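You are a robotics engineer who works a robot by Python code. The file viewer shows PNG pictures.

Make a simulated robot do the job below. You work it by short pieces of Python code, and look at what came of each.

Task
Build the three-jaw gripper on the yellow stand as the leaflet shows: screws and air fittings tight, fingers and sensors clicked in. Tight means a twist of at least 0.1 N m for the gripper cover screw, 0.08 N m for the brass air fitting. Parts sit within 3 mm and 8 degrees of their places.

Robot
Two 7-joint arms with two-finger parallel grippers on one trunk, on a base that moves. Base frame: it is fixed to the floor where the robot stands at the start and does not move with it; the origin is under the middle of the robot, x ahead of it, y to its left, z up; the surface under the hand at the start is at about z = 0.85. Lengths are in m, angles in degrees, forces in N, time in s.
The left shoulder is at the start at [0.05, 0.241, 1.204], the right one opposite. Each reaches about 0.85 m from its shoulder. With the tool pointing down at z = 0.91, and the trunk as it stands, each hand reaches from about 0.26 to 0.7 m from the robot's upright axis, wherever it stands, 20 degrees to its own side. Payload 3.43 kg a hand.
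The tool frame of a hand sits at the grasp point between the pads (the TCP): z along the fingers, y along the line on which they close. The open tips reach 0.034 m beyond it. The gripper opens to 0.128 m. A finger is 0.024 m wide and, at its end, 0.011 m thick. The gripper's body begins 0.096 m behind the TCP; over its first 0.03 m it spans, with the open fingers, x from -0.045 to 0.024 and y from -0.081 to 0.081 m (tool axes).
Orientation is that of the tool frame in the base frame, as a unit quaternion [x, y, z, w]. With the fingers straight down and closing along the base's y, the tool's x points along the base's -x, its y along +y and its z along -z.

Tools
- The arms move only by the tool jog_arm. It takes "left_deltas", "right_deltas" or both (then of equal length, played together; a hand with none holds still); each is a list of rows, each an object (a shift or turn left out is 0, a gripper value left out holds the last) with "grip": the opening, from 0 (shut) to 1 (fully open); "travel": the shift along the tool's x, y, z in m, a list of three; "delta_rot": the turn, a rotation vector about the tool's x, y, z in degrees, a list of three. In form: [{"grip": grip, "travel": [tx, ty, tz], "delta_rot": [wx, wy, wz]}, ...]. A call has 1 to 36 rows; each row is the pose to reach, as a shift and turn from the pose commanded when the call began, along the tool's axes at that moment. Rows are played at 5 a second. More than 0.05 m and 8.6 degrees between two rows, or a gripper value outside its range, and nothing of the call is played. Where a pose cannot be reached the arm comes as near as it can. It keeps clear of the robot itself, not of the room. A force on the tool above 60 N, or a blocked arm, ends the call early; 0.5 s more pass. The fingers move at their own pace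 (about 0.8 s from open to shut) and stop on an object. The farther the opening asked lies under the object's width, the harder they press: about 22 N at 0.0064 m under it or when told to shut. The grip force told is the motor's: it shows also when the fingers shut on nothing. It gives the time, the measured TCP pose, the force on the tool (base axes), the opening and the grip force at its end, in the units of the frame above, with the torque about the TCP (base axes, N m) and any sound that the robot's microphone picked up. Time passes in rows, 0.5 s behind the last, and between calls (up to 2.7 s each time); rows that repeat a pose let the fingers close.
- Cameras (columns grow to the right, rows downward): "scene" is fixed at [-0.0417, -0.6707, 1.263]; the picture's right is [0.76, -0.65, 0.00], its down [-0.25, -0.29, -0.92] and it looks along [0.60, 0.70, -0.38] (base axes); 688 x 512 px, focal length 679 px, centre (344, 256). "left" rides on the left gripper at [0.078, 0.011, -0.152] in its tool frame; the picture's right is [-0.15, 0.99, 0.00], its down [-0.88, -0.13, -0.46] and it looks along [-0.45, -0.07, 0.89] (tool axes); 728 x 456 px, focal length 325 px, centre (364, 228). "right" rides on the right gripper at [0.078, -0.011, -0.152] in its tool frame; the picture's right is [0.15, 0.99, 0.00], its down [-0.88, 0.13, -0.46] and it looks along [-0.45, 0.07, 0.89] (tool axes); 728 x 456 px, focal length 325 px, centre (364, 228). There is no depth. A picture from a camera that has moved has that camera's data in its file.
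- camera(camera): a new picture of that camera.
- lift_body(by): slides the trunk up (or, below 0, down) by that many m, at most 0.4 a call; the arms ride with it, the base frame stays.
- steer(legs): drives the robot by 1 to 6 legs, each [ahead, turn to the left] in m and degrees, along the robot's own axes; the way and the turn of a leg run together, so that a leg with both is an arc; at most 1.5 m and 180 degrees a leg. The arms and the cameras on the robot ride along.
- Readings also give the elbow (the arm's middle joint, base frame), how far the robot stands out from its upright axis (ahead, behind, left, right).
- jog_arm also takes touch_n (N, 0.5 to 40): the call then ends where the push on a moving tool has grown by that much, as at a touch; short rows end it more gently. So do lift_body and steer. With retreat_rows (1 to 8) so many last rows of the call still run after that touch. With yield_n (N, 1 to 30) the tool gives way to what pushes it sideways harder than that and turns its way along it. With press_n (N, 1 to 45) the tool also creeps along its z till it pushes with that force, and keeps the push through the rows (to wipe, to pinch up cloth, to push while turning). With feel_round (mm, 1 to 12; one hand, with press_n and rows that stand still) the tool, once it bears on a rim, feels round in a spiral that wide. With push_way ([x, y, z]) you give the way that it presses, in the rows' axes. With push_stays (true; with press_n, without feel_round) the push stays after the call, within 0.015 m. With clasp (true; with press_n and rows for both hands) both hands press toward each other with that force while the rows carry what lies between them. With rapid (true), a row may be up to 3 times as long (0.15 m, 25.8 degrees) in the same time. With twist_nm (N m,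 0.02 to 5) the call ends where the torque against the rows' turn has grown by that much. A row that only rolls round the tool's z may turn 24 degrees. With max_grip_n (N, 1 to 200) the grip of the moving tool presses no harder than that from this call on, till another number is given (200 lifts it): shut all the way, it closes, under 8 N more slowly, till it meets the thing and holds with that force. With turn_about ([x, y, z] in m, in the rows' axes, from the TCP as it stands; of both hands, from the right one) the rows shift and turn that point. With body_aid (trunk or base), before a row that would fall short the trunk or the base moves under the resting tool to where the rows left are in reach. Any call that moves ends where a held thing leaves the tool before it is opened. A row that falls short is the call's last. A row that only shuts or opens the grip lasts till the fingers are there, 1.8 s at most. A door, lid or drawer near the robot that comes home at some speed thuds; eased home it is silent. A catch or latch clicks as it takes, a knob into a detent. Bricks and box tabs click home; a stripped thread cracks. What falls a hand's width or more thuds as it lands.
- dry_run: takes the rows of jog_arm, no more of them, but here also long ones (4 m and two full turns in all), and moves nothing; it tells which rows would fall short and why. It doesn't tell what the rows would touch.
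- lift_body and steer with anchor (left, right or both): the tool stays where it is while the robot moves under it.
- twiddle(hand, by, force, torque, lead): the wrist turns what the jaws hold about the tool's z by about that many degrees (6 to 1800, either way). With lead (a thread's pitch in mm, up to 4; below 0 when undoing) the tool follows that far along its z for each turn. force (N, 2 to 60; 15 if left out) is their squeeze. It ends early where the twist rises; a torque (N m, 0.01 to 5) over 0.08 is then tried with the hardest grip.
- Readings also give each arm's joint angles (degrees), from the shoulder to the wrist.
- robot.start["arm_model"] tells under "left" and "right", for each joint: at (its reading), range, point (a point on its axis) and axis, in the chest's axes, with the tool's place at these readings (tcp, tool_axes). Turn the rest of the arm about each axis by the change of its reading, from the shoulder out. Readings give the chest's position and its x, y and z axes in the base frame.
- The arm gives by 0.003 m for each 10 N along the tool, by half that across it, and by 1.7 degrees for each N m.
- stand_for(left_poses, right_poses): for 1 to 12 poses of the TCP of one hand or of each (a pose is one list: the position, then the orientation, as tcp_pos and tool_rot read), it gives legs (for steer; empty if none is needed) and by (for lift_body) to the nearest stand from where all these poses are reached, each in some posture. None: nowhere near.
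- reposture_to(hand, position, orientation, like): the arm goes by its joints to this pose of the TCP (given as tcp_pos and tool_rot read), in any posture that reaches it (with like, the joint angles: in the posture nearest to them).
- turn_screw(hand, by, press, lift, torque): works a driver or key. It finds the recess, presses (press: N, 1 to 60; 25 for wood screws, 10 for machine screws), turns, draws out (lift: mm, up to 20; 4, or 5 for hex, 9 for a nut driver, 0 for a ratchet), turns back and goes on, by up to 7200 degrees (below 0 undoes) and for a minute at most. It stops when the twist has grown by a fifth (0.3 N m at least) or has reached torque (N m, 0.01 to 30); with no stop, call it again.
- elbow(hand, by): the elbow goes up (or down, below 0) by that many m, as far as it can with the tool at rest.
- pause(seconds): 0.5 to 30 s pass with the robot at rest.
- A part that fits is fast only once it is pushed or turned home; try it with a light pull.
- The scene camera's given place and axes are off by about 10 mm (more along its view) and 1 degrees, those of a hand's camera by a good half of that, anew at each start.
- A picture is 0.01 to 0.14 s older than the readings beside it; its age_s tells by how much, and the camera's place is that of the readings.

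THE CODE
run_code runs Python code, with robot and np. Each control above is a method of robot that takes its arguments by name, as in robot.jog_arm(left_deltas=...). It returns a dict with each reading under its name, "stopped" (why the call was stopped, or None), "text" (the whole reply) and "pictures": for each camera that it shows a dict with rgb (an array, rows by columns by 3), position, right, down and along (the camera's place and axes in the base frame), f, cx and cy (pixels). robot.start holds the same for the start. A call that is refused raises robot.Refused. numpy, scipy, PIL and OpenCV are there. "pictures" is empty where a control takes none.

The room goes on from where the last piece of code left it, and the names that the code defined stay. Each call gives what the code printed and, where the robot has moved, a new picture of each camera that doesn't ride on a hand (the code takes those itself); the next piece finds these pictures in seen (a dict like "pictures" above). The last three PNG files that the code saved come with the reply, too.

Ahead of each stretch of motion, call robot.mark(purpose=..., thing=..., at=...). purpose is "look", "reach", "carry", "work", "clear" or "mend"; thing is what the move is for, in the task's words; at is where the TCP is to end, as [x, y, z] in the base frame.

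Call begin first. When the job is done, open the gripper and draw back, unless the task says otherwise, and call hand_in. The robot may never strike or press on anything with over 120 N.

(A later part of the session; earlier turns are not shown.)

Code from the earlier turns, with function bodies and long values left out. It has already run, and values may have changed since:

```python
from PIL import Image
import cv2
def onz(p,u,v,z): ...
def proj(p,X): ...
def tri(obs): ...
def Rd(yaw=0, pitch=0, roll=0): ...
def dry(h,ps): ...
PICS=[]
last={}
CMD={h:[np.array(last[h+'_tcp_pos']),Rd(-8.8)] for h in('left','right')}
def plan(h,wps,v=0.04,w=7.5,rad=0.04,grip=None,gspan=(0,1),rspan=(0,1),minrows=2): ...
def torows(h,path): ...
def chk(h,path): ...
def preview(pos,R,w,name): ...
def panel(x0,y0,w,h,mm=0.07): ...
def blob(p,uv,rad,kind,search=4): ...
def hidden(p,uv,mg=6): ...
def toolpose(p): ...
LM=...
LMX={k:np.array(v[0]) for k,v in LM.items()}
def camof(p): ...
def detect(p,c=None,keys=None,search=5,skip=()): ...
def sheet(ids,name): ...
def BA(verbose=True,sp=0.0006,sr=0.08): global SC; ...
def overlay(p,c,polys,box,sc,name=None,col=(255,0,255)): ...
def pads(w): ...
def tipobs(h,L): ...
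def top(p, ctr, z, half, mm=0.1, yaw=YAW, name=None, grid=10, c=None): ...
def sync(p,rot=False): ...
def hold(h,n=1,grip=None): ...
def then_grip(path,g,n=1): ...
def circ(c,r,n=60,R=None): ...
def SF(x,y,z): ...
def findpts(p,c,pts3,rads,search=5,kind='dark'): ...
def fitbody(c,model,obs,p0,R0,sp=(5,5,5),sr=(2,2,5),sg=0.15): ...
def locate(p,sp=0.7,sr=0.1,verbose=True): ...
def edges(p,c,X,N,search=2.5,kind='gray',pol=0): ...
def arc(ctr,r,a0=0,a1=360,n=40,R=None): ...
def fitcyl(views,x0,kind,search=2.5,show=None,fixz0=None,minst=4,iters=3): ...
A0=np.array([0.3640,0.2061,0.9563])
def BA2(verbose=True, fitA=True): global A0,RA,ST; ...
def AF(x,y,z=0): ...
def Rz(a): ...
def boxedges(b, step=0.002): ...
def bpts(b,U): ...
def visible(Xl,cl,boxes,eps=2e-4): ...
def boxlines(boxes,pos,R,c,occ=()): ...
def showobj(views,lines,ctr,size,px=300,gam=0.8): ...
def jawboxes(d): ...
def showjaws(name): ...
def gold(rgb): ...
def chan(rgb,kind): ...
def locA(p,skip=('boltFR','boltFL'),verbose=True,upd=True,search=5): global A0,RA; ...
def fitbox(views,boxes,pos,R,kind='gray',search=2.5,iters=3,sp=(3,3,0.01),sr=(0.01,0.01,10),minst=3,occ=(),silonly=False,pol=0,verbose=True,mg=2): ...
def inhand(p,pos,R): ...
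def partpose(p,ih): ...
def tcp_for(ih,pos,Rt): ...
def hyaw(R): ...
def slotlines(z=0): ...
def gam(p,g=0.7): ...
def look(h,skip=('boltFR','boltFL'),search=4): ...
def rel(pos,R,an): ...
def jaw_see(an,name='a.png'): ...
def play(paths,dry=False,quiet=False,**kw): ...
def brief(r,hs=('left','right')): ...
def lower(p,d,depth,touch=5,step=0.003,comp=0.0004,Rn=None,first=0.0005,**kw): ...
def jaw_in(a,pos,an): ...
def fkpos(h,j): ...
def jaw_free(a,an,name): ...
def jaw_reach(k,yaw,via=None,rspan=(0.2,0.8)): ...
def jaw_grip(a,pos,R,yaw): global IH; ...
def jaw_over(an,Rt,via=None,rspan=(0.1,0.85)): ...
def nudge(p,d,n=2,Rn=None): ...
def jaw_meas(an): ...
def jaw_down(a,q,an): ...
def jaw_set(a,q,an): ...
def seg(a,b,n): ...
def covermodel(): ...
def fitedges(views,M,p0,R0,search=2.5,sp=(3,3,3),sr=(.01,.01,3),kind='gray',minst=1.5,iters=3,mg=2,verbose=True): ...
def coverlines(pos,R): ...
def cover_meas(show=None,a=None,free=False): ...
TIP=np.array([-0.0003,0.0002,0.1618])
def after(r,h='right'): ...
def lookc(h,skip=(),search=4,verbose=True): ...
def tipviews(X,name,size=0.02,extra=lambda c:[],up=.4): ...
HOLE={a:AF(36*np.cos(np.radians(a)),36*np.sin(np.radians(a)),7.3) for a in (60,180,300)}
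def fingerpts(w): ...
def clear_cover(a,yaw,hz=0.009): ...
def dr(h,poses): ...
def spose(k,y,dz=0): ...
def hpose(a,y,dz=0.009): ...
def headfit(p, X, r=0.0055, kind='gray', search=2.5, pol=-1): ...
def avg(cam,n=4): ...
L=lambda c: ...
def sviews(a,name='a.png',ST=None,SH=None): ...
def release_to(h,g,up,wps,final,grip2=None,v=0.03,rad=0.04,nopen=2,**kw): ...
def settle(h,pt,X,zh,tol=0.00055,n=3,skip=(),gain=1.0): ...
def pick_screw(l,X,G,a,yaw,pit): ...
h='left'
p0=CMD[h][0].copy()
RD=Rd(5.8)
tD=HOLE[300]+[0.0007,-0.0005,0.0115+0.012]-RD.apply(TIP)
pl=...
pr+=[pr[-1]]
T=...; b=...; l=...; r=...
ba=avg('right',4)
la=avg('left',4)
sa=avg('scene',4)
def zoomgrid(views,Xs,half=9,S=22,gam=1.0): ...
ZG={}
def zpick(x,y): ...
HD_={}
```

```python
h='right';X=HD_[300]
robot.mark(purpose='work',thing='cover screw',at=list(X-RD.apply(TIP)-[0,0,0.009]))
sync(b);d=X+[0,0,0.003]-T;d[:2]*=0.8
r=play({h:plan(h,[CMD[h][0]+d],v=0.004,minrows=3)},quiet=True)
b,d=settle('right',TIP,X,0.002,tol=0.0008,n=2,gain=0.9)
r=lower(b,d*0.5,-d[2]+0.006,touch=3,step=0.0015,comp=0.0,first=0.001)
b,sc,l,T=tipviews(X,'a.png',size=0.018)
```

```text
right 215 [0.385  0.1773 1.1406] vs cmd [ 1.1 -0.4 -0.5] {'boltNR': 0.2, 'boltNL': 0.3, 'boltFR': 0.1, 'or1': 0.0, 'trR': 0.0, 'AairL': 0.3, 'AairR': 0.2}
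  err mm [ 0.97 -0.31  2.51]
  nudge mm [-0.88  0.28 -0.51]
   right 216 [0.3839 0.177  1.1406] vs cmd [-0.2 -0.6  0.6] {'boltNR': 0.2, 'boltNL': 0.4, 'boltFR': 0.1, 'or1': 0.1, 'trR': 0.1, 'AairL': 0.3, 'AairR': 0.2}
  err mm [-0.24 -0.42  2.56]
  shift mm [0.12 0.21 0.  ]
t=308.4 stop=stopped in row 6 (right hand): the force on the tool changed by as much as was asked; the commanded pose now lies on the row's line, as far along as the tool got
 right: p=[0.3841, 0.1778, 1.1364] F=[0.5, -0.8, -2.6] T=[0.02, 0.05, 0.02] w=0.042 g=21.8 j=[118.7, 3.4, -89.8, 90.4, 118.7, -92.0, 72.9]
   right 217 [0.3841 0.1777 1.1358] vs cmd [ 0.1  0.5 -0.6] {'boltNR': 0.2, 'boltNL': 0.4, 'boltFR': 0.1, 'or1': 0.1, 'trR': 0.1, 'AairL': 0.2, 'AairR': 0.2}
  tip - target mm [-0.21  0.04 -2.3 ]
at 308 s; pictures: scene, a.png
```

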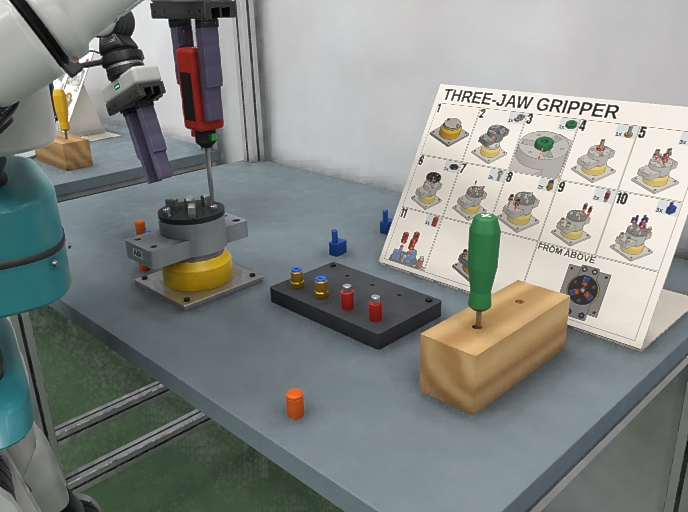

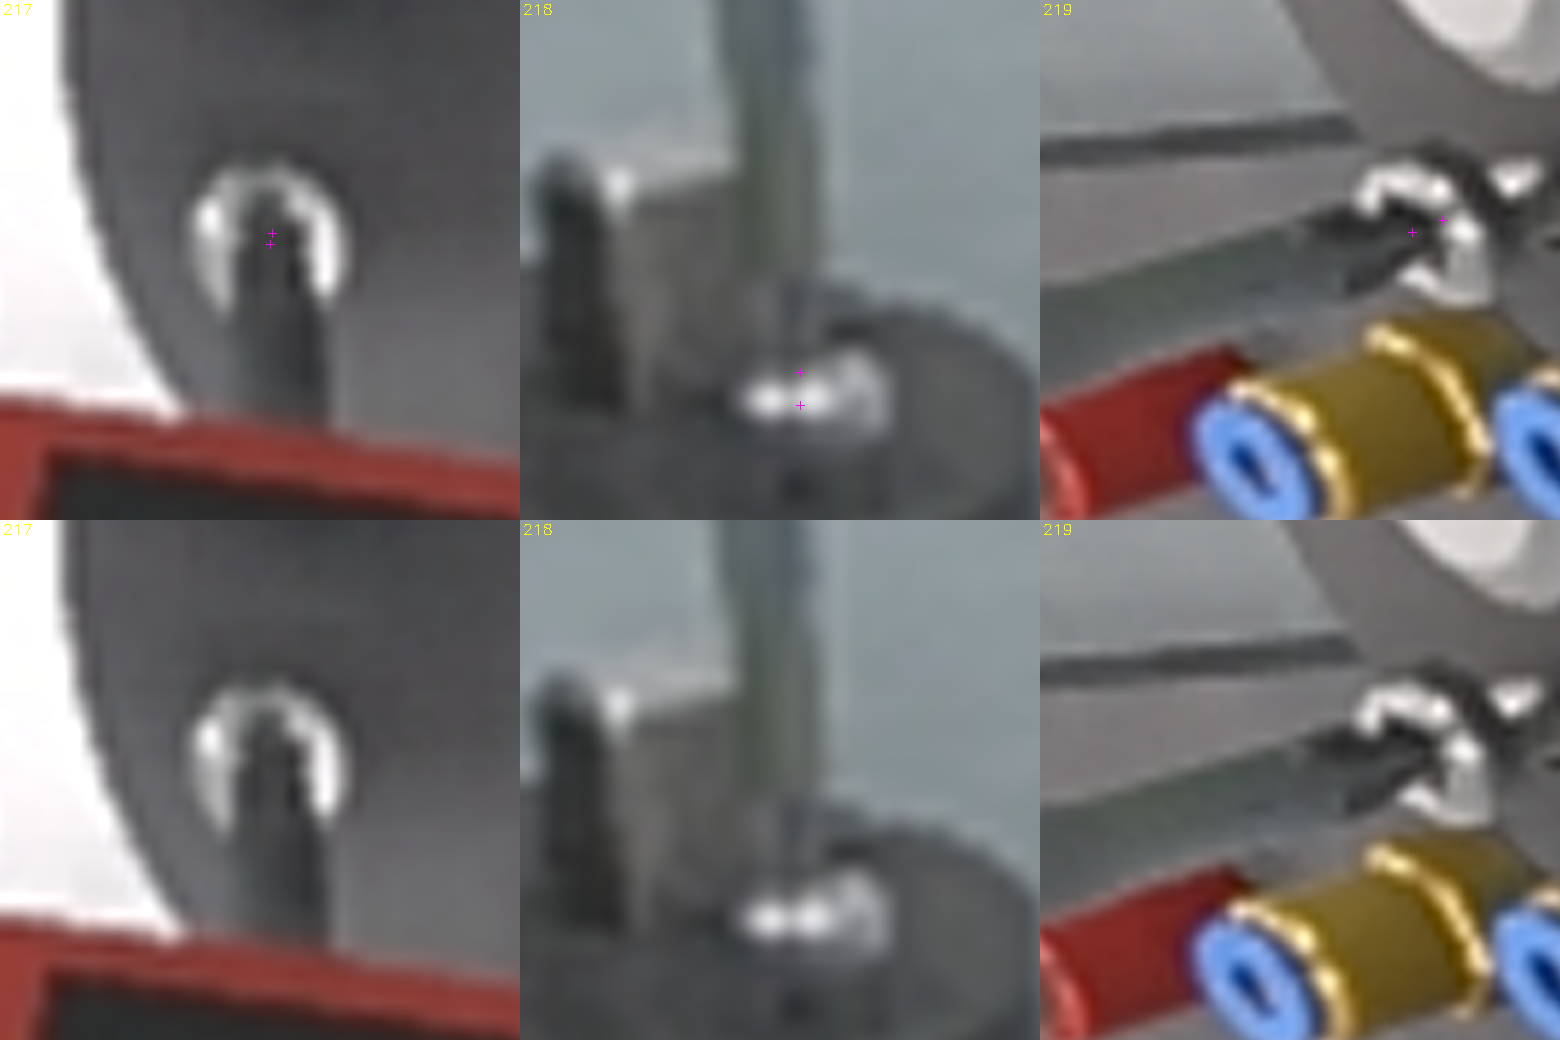

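```python
z0=last['right_tcp_pos'][2]
r=play({h:hold(h,15)},press_n=15)
print(r['text'][:700]);print('sank mm',(z0-last['right_tcp_pos'][2])*1000)
b,sc,l,T=tipviews(X,'a.png',size=0.018,up=0)
```

```text
t=311.6 stop=None
 right: p=[0.3825, 0.1771, 1.1311] F=[-0.6, -0.9, 11.4] T=[-0.21, -0.01, 0.03] w=0.042 g=22.3 j=[118.2, 3.4, -90.0, 90.9, 118.2, -91.5, 73.2]
time_s: 311.6
left_tcp_pos: [0.3993, 0.4, 1.0011]
left_tool_rot: [-0.05, 0.983, -0.174, 0.011]
left_ft_force: [0.2, -0.4, -0.7]
left_mean force: [0.11, 0.01, 0.01]
left_torque: [-0.01, 0.0, -0.02]
left_gripper_width: 0.0303
left_finger_force: 0.1
left_joint angles: [78.5, 87.7, -74.2, 131.2, 103.0, -76.4, 57.1]
left_elbow: [0.189, 0.7062, 1.2039]
right_tcp_pos: [0.3825, 0.1771, 1.1311]
right_tool_rot: [-0.051, 0.999, -0.003, 0.0]
right_ft_force: [-0.6, -0.9, 11.4]
right_mean force: [-0.24, -0.74, 9.85]
right_torque: [-0.21, -0.01, 0.03]
right_gripper_width: 0.042
right_finger_force: 22.3
right_joint angles: [118.2, 3.4, -90.0, 90.9, 118.2, -91.5, 73.2]
right_elbow: [0.3098, -0.1124, 1.3516]

sank mm 5.300000000000082
   right 220 [0.3833 0.1775 1.1312] vs cmd [-0.7  0.3  0.1] {'boltNR': 0.2, 'boltNL': 0.4, 'boltFR': 0.1, 'or1': 0.1, 'trR': 0.0, 'AairL': 0.3, 'AairR': 0.2}
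  tip - target mm [-0.39 -0.04 -6.91]
at 312 s; pictures: scene, a.png
```

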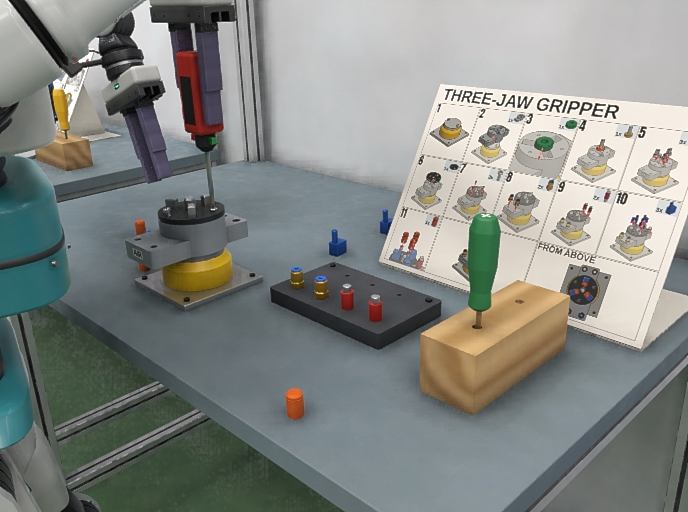

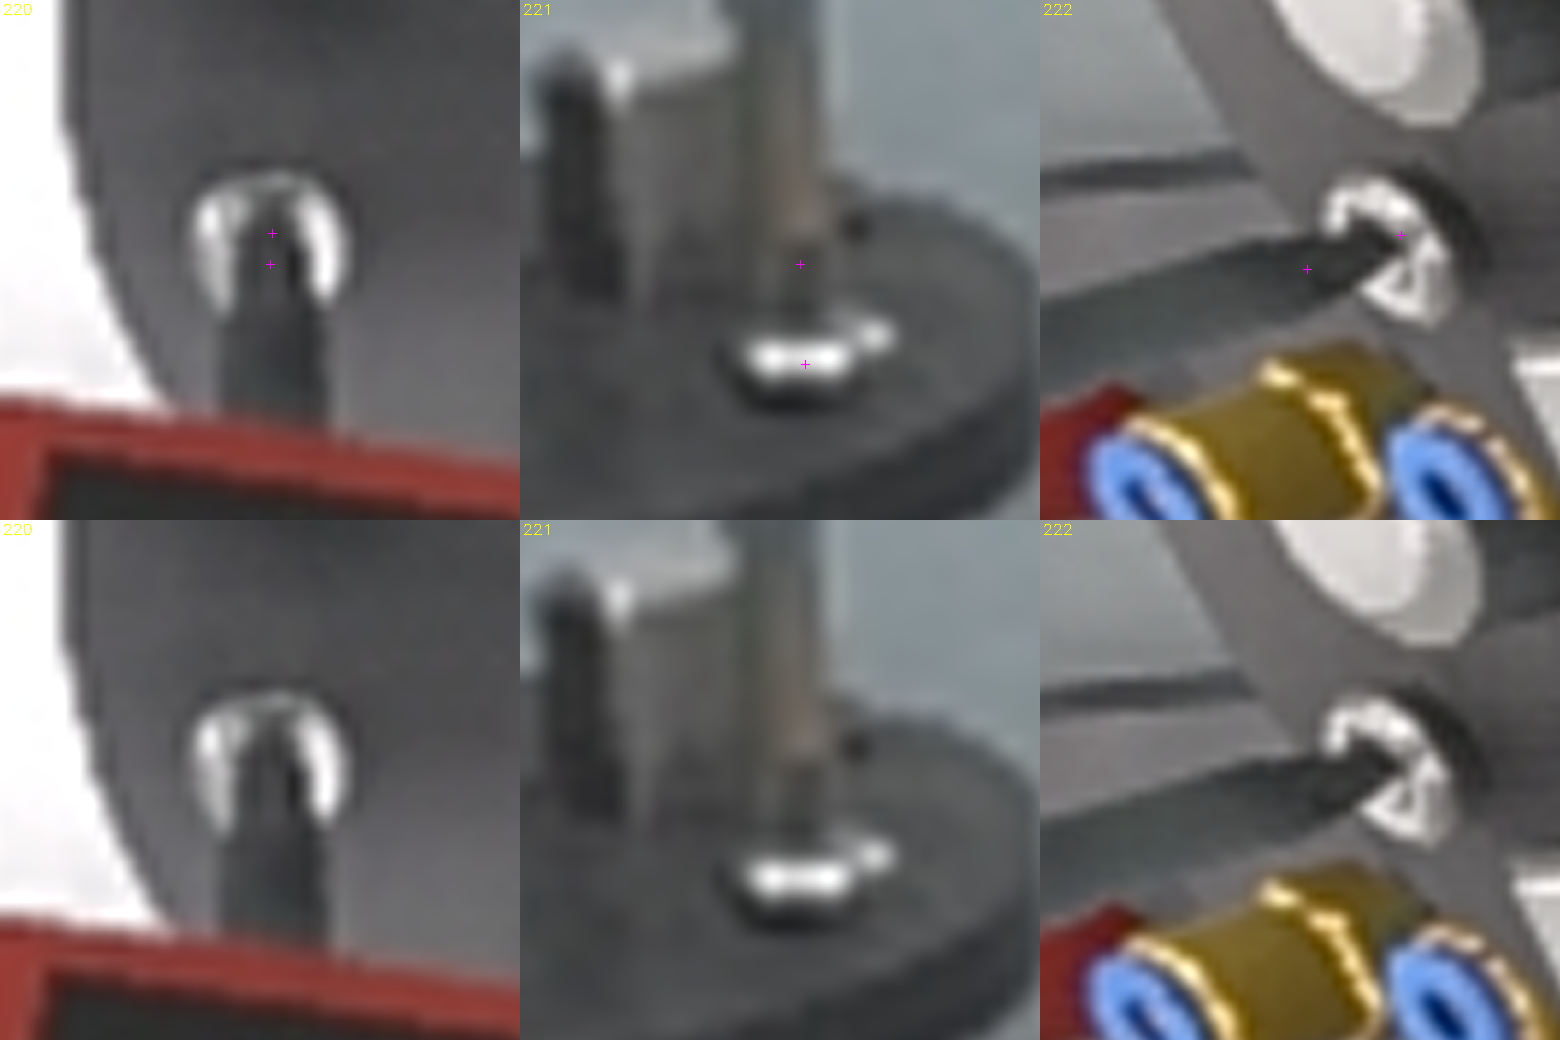

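```python
print(r['text'][700:]);print([k for k in r])
z0=last['right_tcp_pos'][2]
r=play({h:hold(h,10)},press_n=16)
print(r['text']);print('sank mm',(z0-last['right_tcp_pos'][2])*1000)
b,sc,l,T=tipviews(X,'a.png',size=0.018,up=0)
```

```text
right joints allow a turn about the tool's z of: [130.0, -250.0]
trunk travel left (down, up): [-0.376, 0.026]
robot x, y, heading: [0.0271, 0.177, -8.8]
stands out: [0.401, 0.28, 0.613, 0.299]
chest position: [0.0247, 0.1735, 1.2041]
chest axes: [[0.9883, -0.1527, 0.0006], [0.1527, 0.9883, 0.0002], [-0.0007, -0.0001, 1.0]]
stops so far: 1
['stopped', 'text', 'time_s', 'left_tcp_pos', 'left_tool_rot', 'left_ft_force', 'left_mean force', 'left_torque', 'left_gripper_width', 'left_finger_force', 'left_joint angles', 'left_elbow', 'right_tcp_pos', 'right_tool_rot', 'right_ft_force', 'right_mean force', 'right_torque', 'right_gripper_width', 'right_finger_force', 'right_joint angles', 'right_elbow', "right joints allow a turn about the tool's z of", 'trunk travel left (down, up)', 'robot x, y, heading', 'stands out', 'chest position', 'chest axes', 'stops so far', 'pictures']
t=316.6 stop=None
 right: p=[0.3836, 0.1767, 1.1236] F=[-0.7, -0.8, 11.4] T=[-0.1, -0.02, 0.21] w=0.042 g=21.8 j=[117.6, 3.4, -90.5, 91.6, 117.5, -90.8, 73.4]
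time_s: 316.6
left_tcp_pos: [0.3995, 0.4001, 1.001]
left_tool_rot: [-0.05, 0.983, -0.174, 0.011]
left_ft_force: [-0.2, -0.4, 0.7]
left_mean force: [0.05, 0.0, 0.06]
left_torque: [0.04, -0.01, -0.01]
left_gripper_width: 0.0303
left_finger_force: 0.1
left_joint angles: [78.5, 87.7, -74.2, 131.2, 103.0, -76.4, 57.1]
left_elbow: [0.189, 0.7062, 1.2039]
right_tcp_pos: [0.3836, 0.1767, 1.1236]
right_tool_rot: [-0.052, 0.999, -0.004, -0.001]
right_ft_force: [-0.7, -0.8, 11.4]
right_mean force: [-0.17, -1.03, 10.64]
right_torque: [-0.1, -0.02, 0.21]
right_gripper_width: 0.042
right_finger_force: 21.8
right_joint angles: [117.6, 3.4, -90.5, 91.6, 117.5, -90.8, 73.4]
right_elbow: [0.3096, -0.112, 1.3493]
right joints allow a turn about the tool's z of: [130.0, -250.0]
trunk travel left (down, up): [-0.376, 0.026]
robot x, y, heading: [0.0271, 0.177, -8.8]
stands out: [0.402, 0.28, 0.613, 0.299]
chest position: [0.0248, 0.1736, 1.2041]
chest axes: [[0.9883, -0.1526, 0.0005], [0.1526, 0.9883, 0.0001], [-0.0005, 0.0, 1.0]]
stops so far: 1
sank mm 7.500000000000062
   right 223 [0.3839 0.1776 1.1239] vs cmd [-0.1  0.4  0.3] {'boltNR': 0.1, 'boltNL': 0.5, 'boltFR': 0.1, 'or1': 0.1, 'trR': 0.1, 'AairL': 0.2, 'AairR': 0.1}
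  tip - target mm [ -0.13  -0.23 -14.15]
at 317 s; pictures: scene, a.png
```

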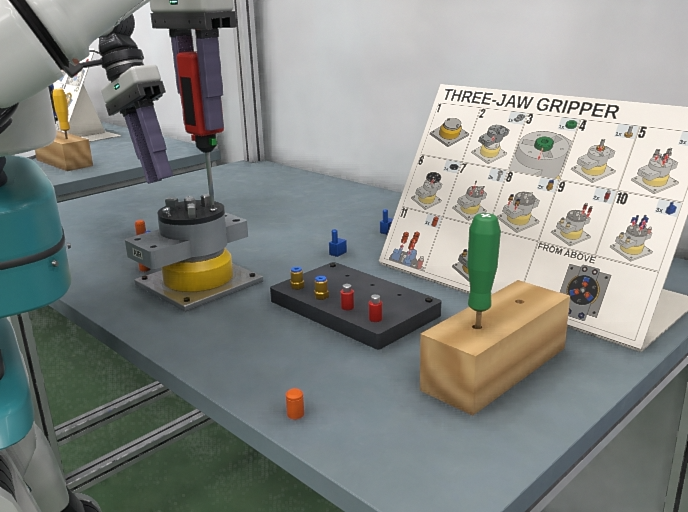

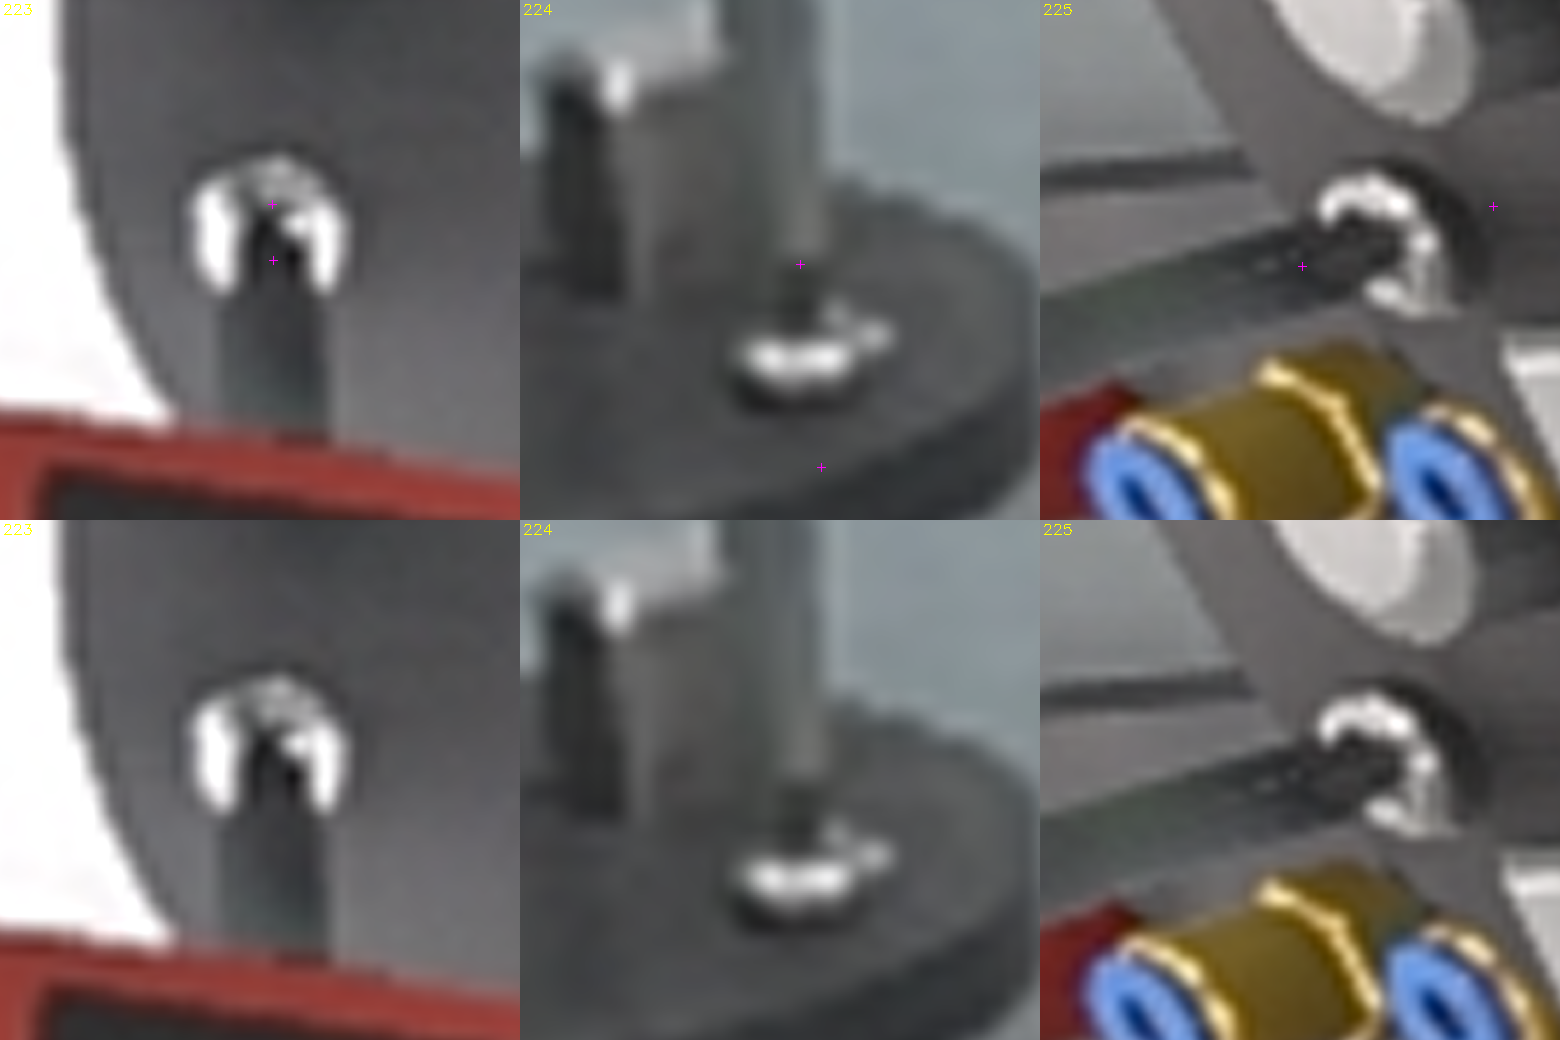

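```python
p0=CMD[h][0].copy()
robot.mark(purpose='reach',thing='cover screw, with the driver',at=list(HD_[60]-RD.apply(TIP)-[0,0,0.007]))
TIP0=TIP.copy();TIP=TIP-[0,0,0.0072]
t=HD_[60]+[0,0,0.010]-RD.apply(TIP)
# the way between the two screws passes over the far jaw post (top 22.5 mm over the housing): keep the tip 10 mm above it
zc=A0[2]+0.0225+0.011+TIP[2]
path=release_to(h,None,(0.002,0.006,0.012),[np.r_[p0[:2],zc+0.004],np.r_[t[:2],zc+0.004]],(t,RD),nopen=0,v=0.02,rad=0.012)
path+=[path[-1]]
r=play({h:path});print(r['text'][-300:])
b,sc,l,T=tipviews(HD_[60],'a.png',size=0.018)
ba=avg('right',4);ba['fit']=b['fit'];la=avg('left',4);la['fit']=l['fit'];sa=avg('scene',4)
Image.fromarray(zoomgrid([ba,la,sa],[HOLE[300]+[0,0,.004],T],half=12,S=20,gam=1.0)).save('b.png')
```

```text
t=319.4 stop=None
 right: p=[0.3769, 0.2392, 1.1369] F=[0.1, -0.3, -3.5] T=[-0.01, 0.03, -0.01] w=0.0422 g=22.0 j=[119.3, -7.7, -88.9, 80.4, 119.1, -92.2, 74.4]
's z of: [120.0, -250.0]
trunk travel left (down, up): [-0.376, 0.026]
robot x, y, heading: [0.027, 0.177, -8.8]
stands out: [0.391, 0.28, 0.613, 0.298]
chest position: [0.0262, 0.1744, 1.2055]
chest axes: [[0.9883, -0.1526, -0.0002], [0.1526, 0.9883, -0.0001], [0.0002, 0.0001, 1.0]]
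stops so far: 1
   right 226 [0.3791 0.2389 1.1379] vs cmd [ 1.6  0.4 -3.2] {'boltNR': 0.3, 'boltNL': 0.3, 'boltFL': 0.2, 'or1': 0.2, 'trR': 0.2, 'AairL': 0.2, 'AairR': 0.5}
  tip - target mm [ 1.36 -0.51  6.76]
at 319 s; pictures: scene, a.png, b.png
```

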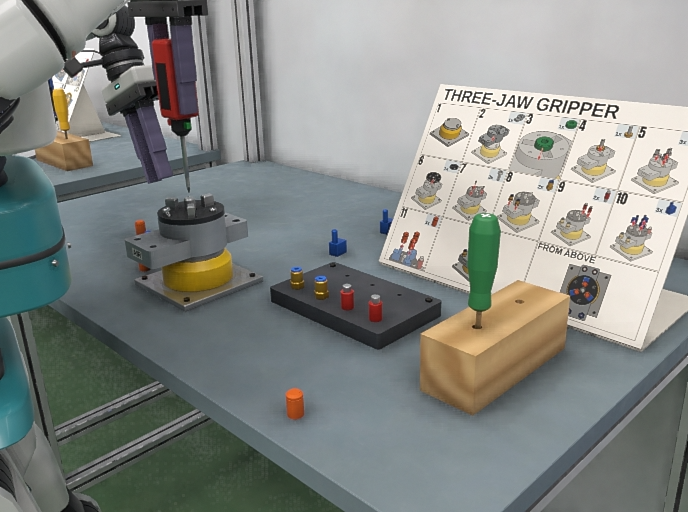

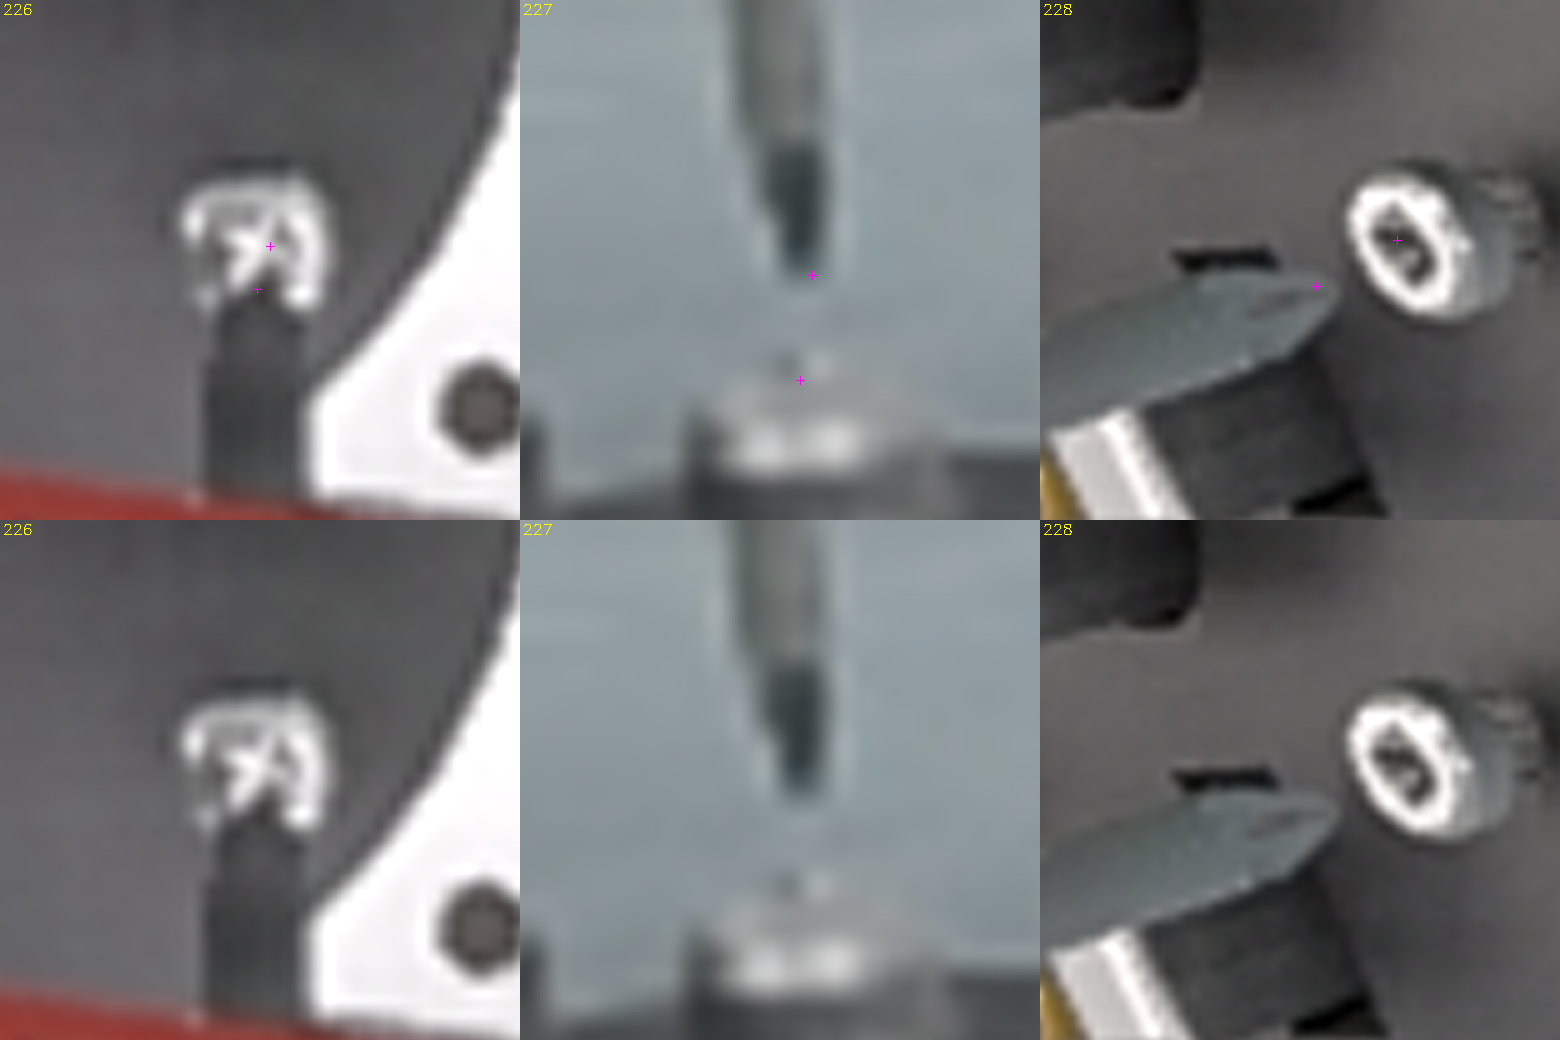

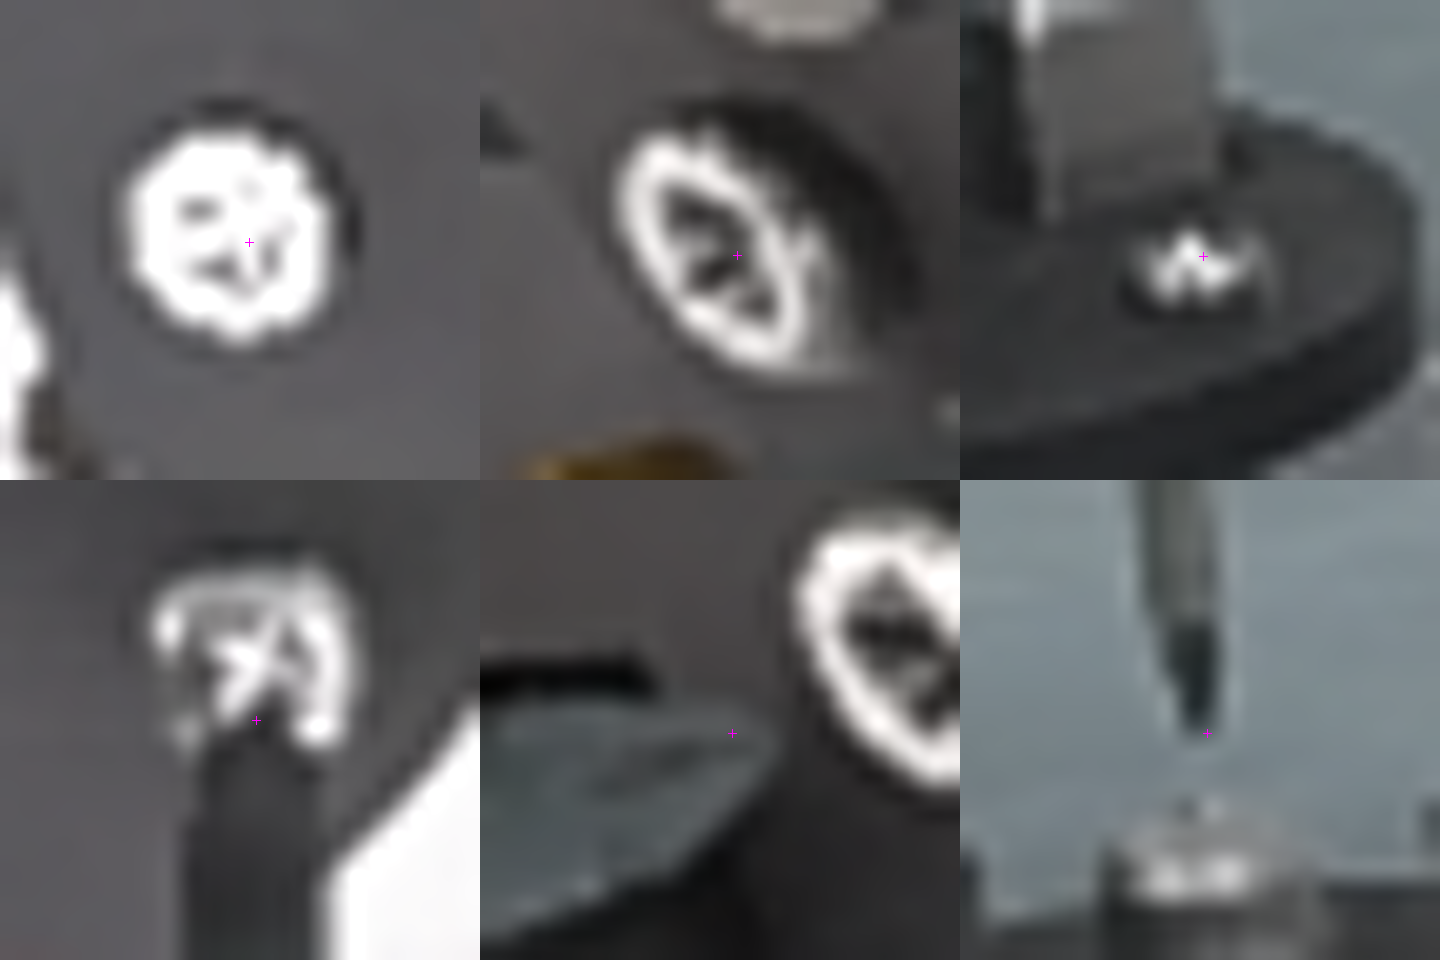

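```python
AK=('AairL','AairR','AsL','AsR')
b=lookc('right',skip=AK);l=lookc('left',skip=AK+('boltFR','boltNR'))
ba['fit']=b['fit'];la['fit']=l['fit']
for p in(ba,la):
    o=detect(p,keys=AK)
    for k in o:print(p['cam'],k,np.round((onz(camof(p),*o[k],LMX[k][2])-LMX[k])*1000,2))
X,e=tri([zpick(230,232),zpick(712,248)]);print('300',np.round((X-HOLE[300])*1000,2),e)
X,e=tri([zpick(255,662),zpick(905,645)]);print('60',np.round((X-HOLE[60])*1000,2),e);X60=X
X,e=tri([zpick(257,722),zpick(770,742)]);print('tip',np.round((X-X60)*1000,2),e,b['fit'][1].inv().apply(X-b['fit'][0]))
```

```text
right 241 [0.3787 0.2395 1.1377] vs cmd [ 1.2  0.9 -3.4] {'boltNR': 0.1, 'boltNL': 0.2, 'boltFL': 0.1, 'or1': 0.3, 'trR': 0.1}
   left 242 [0.3995 0.4013 1.0014] vs cmd [0.5 1.3 2.4] {'boltNL': 0.1, 'boltFL': 0.1, 'or1': 0.2, 'trR': 0.1}
right AairL [-0.07  0.57  0.  ]
right AairR [-0.61  0.59  0.  ]
left AsL [-0.14 -0.95  0.  ]
left AsR [-0.55 -1.02  0.  ]
300 [-0.86 -0.56  4.74] [array([ 0. , -0.2]), array([0. , 0.2])]
60 [-0.19 -0.67  9.52] [array([ 0. , -0.2]), array([0. , 0.2])]
tip [1.37 0.47 6.54] [array([ 0., -0.]), array([0., 0.])] [-0.0004  0.0002  0.1549]
at 319 s; pictures: none, as the robot has not moved
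```

```python
TIP=np.array([-0.0004,0.0002,0.1549])
for k in AK:
    if k in LM: LMsave=globals().setdefault('LMsave',{});LMsave[k]=LM.pop(k)
def seat_bit(X,b=None,touch=3):
    h='right';b=b or lookc(h);T=b['fit'][0]+b['fit'][1].apply(TIP)
    sync(b);d=X+[0,0,0.003]-T;d[:2]*=0.75
    play({h:plan(h,[CMD[h][0]+d],v=0.004,minrows=3)},quiet=True)
    b,d=settle(h,TIP,X,0.002,tol=0.0009,n=2,gain=0.9)
    r=lower(b,d*0.5,-d[2]+0.006,touch=touch,step=0.0015,comp=0.0,first=0.001)
    b=lookc(h);T=b['fit'][0]+b['fit'][1].apply(TIP);print('tip-head',np.round((T-X)*1000,2));return b,T-X
robot.mark(purpose='work',thing='cover screw',at=list(X60-RD.apply(TIP)-[0,0,0.007]))
b,e=seat_bit(X60,b)
if -0.0035<e[2]<-0.0012:
    z0=last['right_tcp_pos'][2]
    r=play({h:hold(h,19)},press_n=15);print(r['right_mean force'],[k for k in r if 'sound' in k or 'heard' in k],'sank',(z0-last['right_tcp_pos'][2])*1000)
b,sc,l,T=tipviews(X60,'a.png',size=0.018,up=0)
```

```text
right 243 [0.3774 0.2382 1.1326] vs cmd [-0.3 -0.9 -1.6] {'boltNR': 0.1, 'boltNL': 0.1, 'boltFL': 0.0, 'or1': 0.2, 'trR': 0.1}
  err mm [-0.13 -0.85  1.42]
  shift mm [0.07 0.42 0.  ]
t=322.1 stop=stopped in row 6 (right hand): the force on the tool changed by as much as was asked; the commanded pose now lies on the row's line, as far along as the tool got
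 right: p=[0.3763, 0.2397, 1.1278] F=[0.8, -0.5, -2.5] T=[-0.01, -0.15, 0.02] w=0.0422 g=21.4 j=[118.6, -7.5, -89.3, 81.9, 118.4, -91.2, 75.2]
   right 244 [0.3773 0.2393 1.129 ] vs cmd [-0.2  0.7  1.2] {'boltNR': 0.0, 'boltNL': 0.1, 'boltFL': 0.1, 'or1': 0.3, 'trR': 0.1}
tip-head [ 0.27  0.25 -2.11]
t=326.0 stop=None
 right: p=[0.3763, 0.2386, 1.1223] F=[1.6, 0.3, 9.5] T=[-0.04, -0.1, 0.38] w=0.0422 g=21.6 j=[117.9, -7.3, -89.6, 82.7, 117.5, -90.5, 75.2]
[0.85, -0.15, 9.88] [] sank 5.499999999999838
   right 245 [0.3771 0.2389 1.123 ] vs cmd [-0.4  0.2  0.7] {'boltNR': 0.1, 'boltNL': 0.2, 'boltFL': 0.1, 'or1': 0.2, 'trR': 0.1}
  tip - target mm [ 0.49  0.15 -8.16]
at 326 s; pictures: scene, a.png
```

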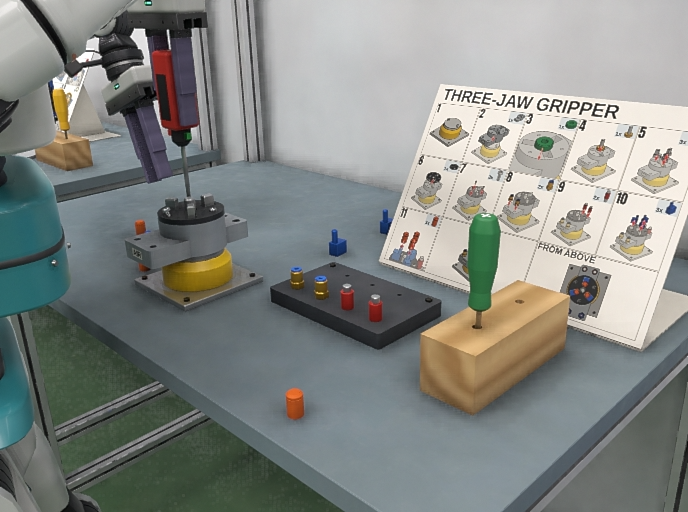

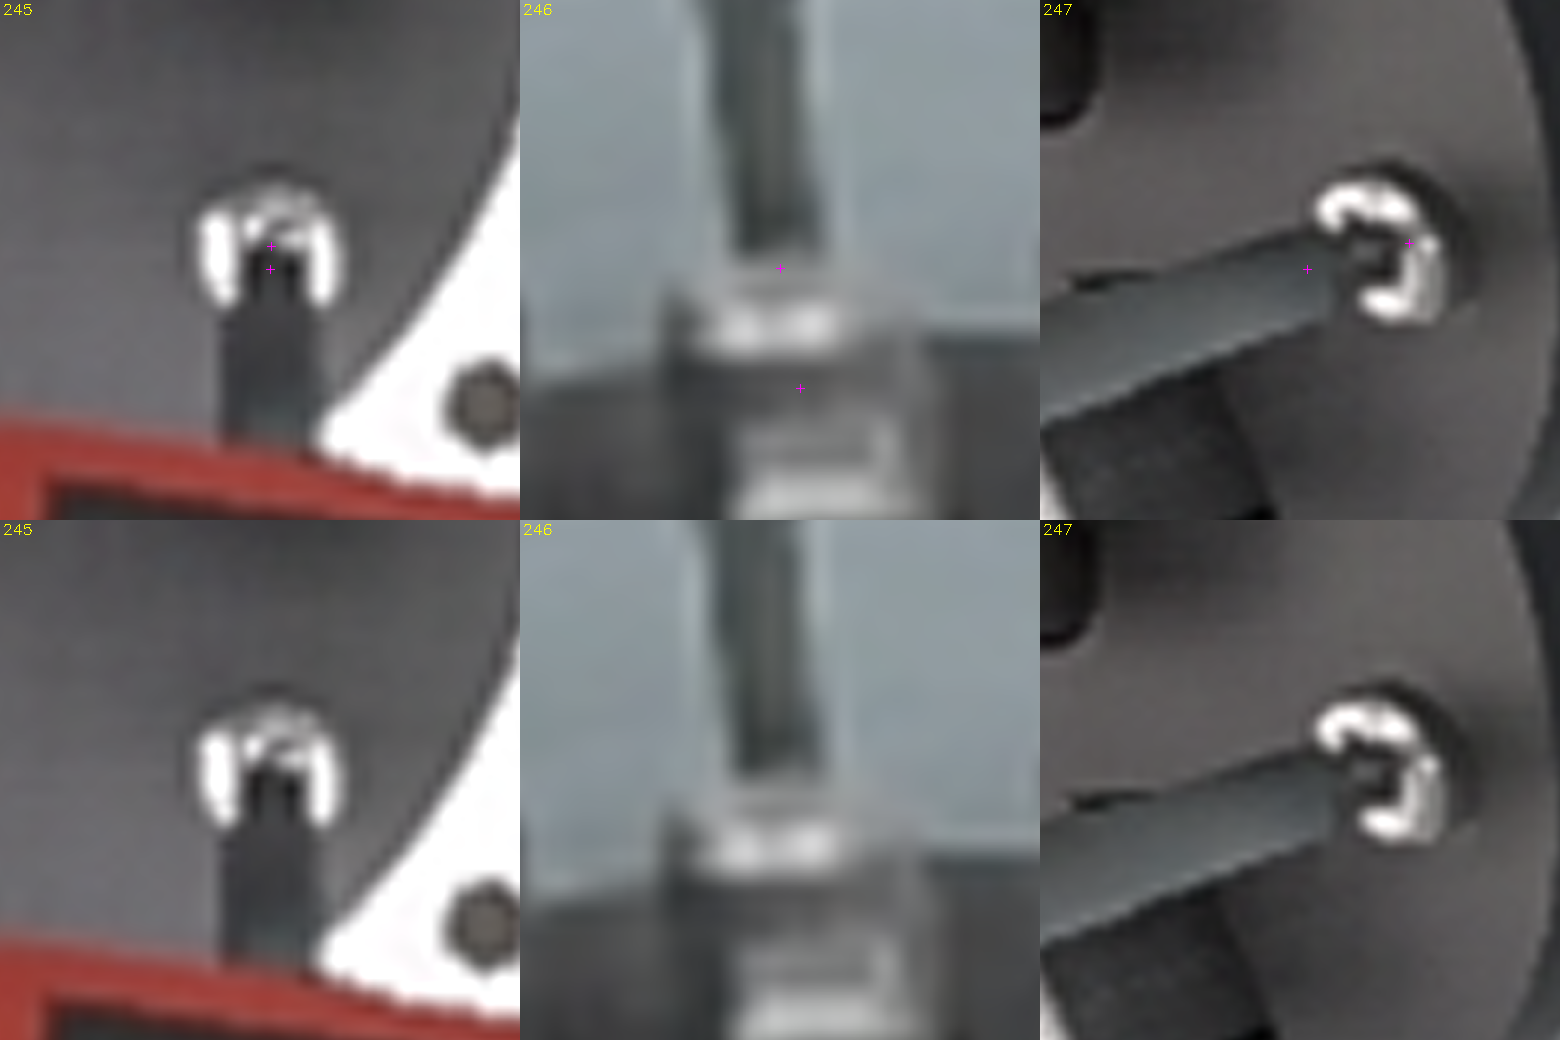

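```python
p0=CMD[h][0].copy()
t=HD_[180]+[0,0,0.010]-RD.apply(TIP)
robot.mark(purpose='reach',thing='cover screw, with the driver',at=list(t-[0,0,0.012]))
zc=A0[2]+0.0225+0.011+TIP[2]
path=release_to(h,None,(0.002,0.006,0.012),[np.r_[p0[:2],zc+0.004],np.r_[t[:2],zc+0.004]],(t,RD),nopen=0,v=0.02,rad=0.012)
path+=[path[-1]]
r=play({h:path});print(r['text'][-200:])
b,sc,l,T=tipviews(HD_[180],'a.png',size=0.018)
ba=avg('right',4);ba['fit']=b['fit'];la=avg('left',4);la['fit']=l['fit'];sa=avg('scene',4)
Image.fromarray(zoomgrid([ba,la,sa],[HOLE[60]+[0,0,.0047],HD_[180],T],half=12,S=20,gam=1.0)).save('b.png')
```

```text
t=328.8 stop=None
 right: p=[0.3216, 0.2028, 1.137] F=[-0.4, -1.3, -3.1] T=[-0.03, 0.01, -0.03] w=0.0422 g=22.1 j=[120.8, 0.6, -86.1, 98.0, 121.2, -89.9, 83.8]
0.0271, 0.177, -8.8]
stands out: [0.381, 0.28, 0.613, 0.293]
chest position: [0.0251, 0.174, 1.2043]
chest axes: [[0.9883, -0.1526, -0.0001], [0.1526, 0.9883, 0.0], [0.0001, 0.0, 1.0]]
stops so far: 1
   right 248 [0.3231 0.2027 1.1374] vs cmd [-0.5 -0.4 -6. ] {'boltNR': 0.0, 'boltNL': 0.1, 'or1': 0.2, 'trR': 0.1}
  tip - target mm [-0.67 -1.55  4.04]
at 329 s; pictures: scene, a.png, b.png
```

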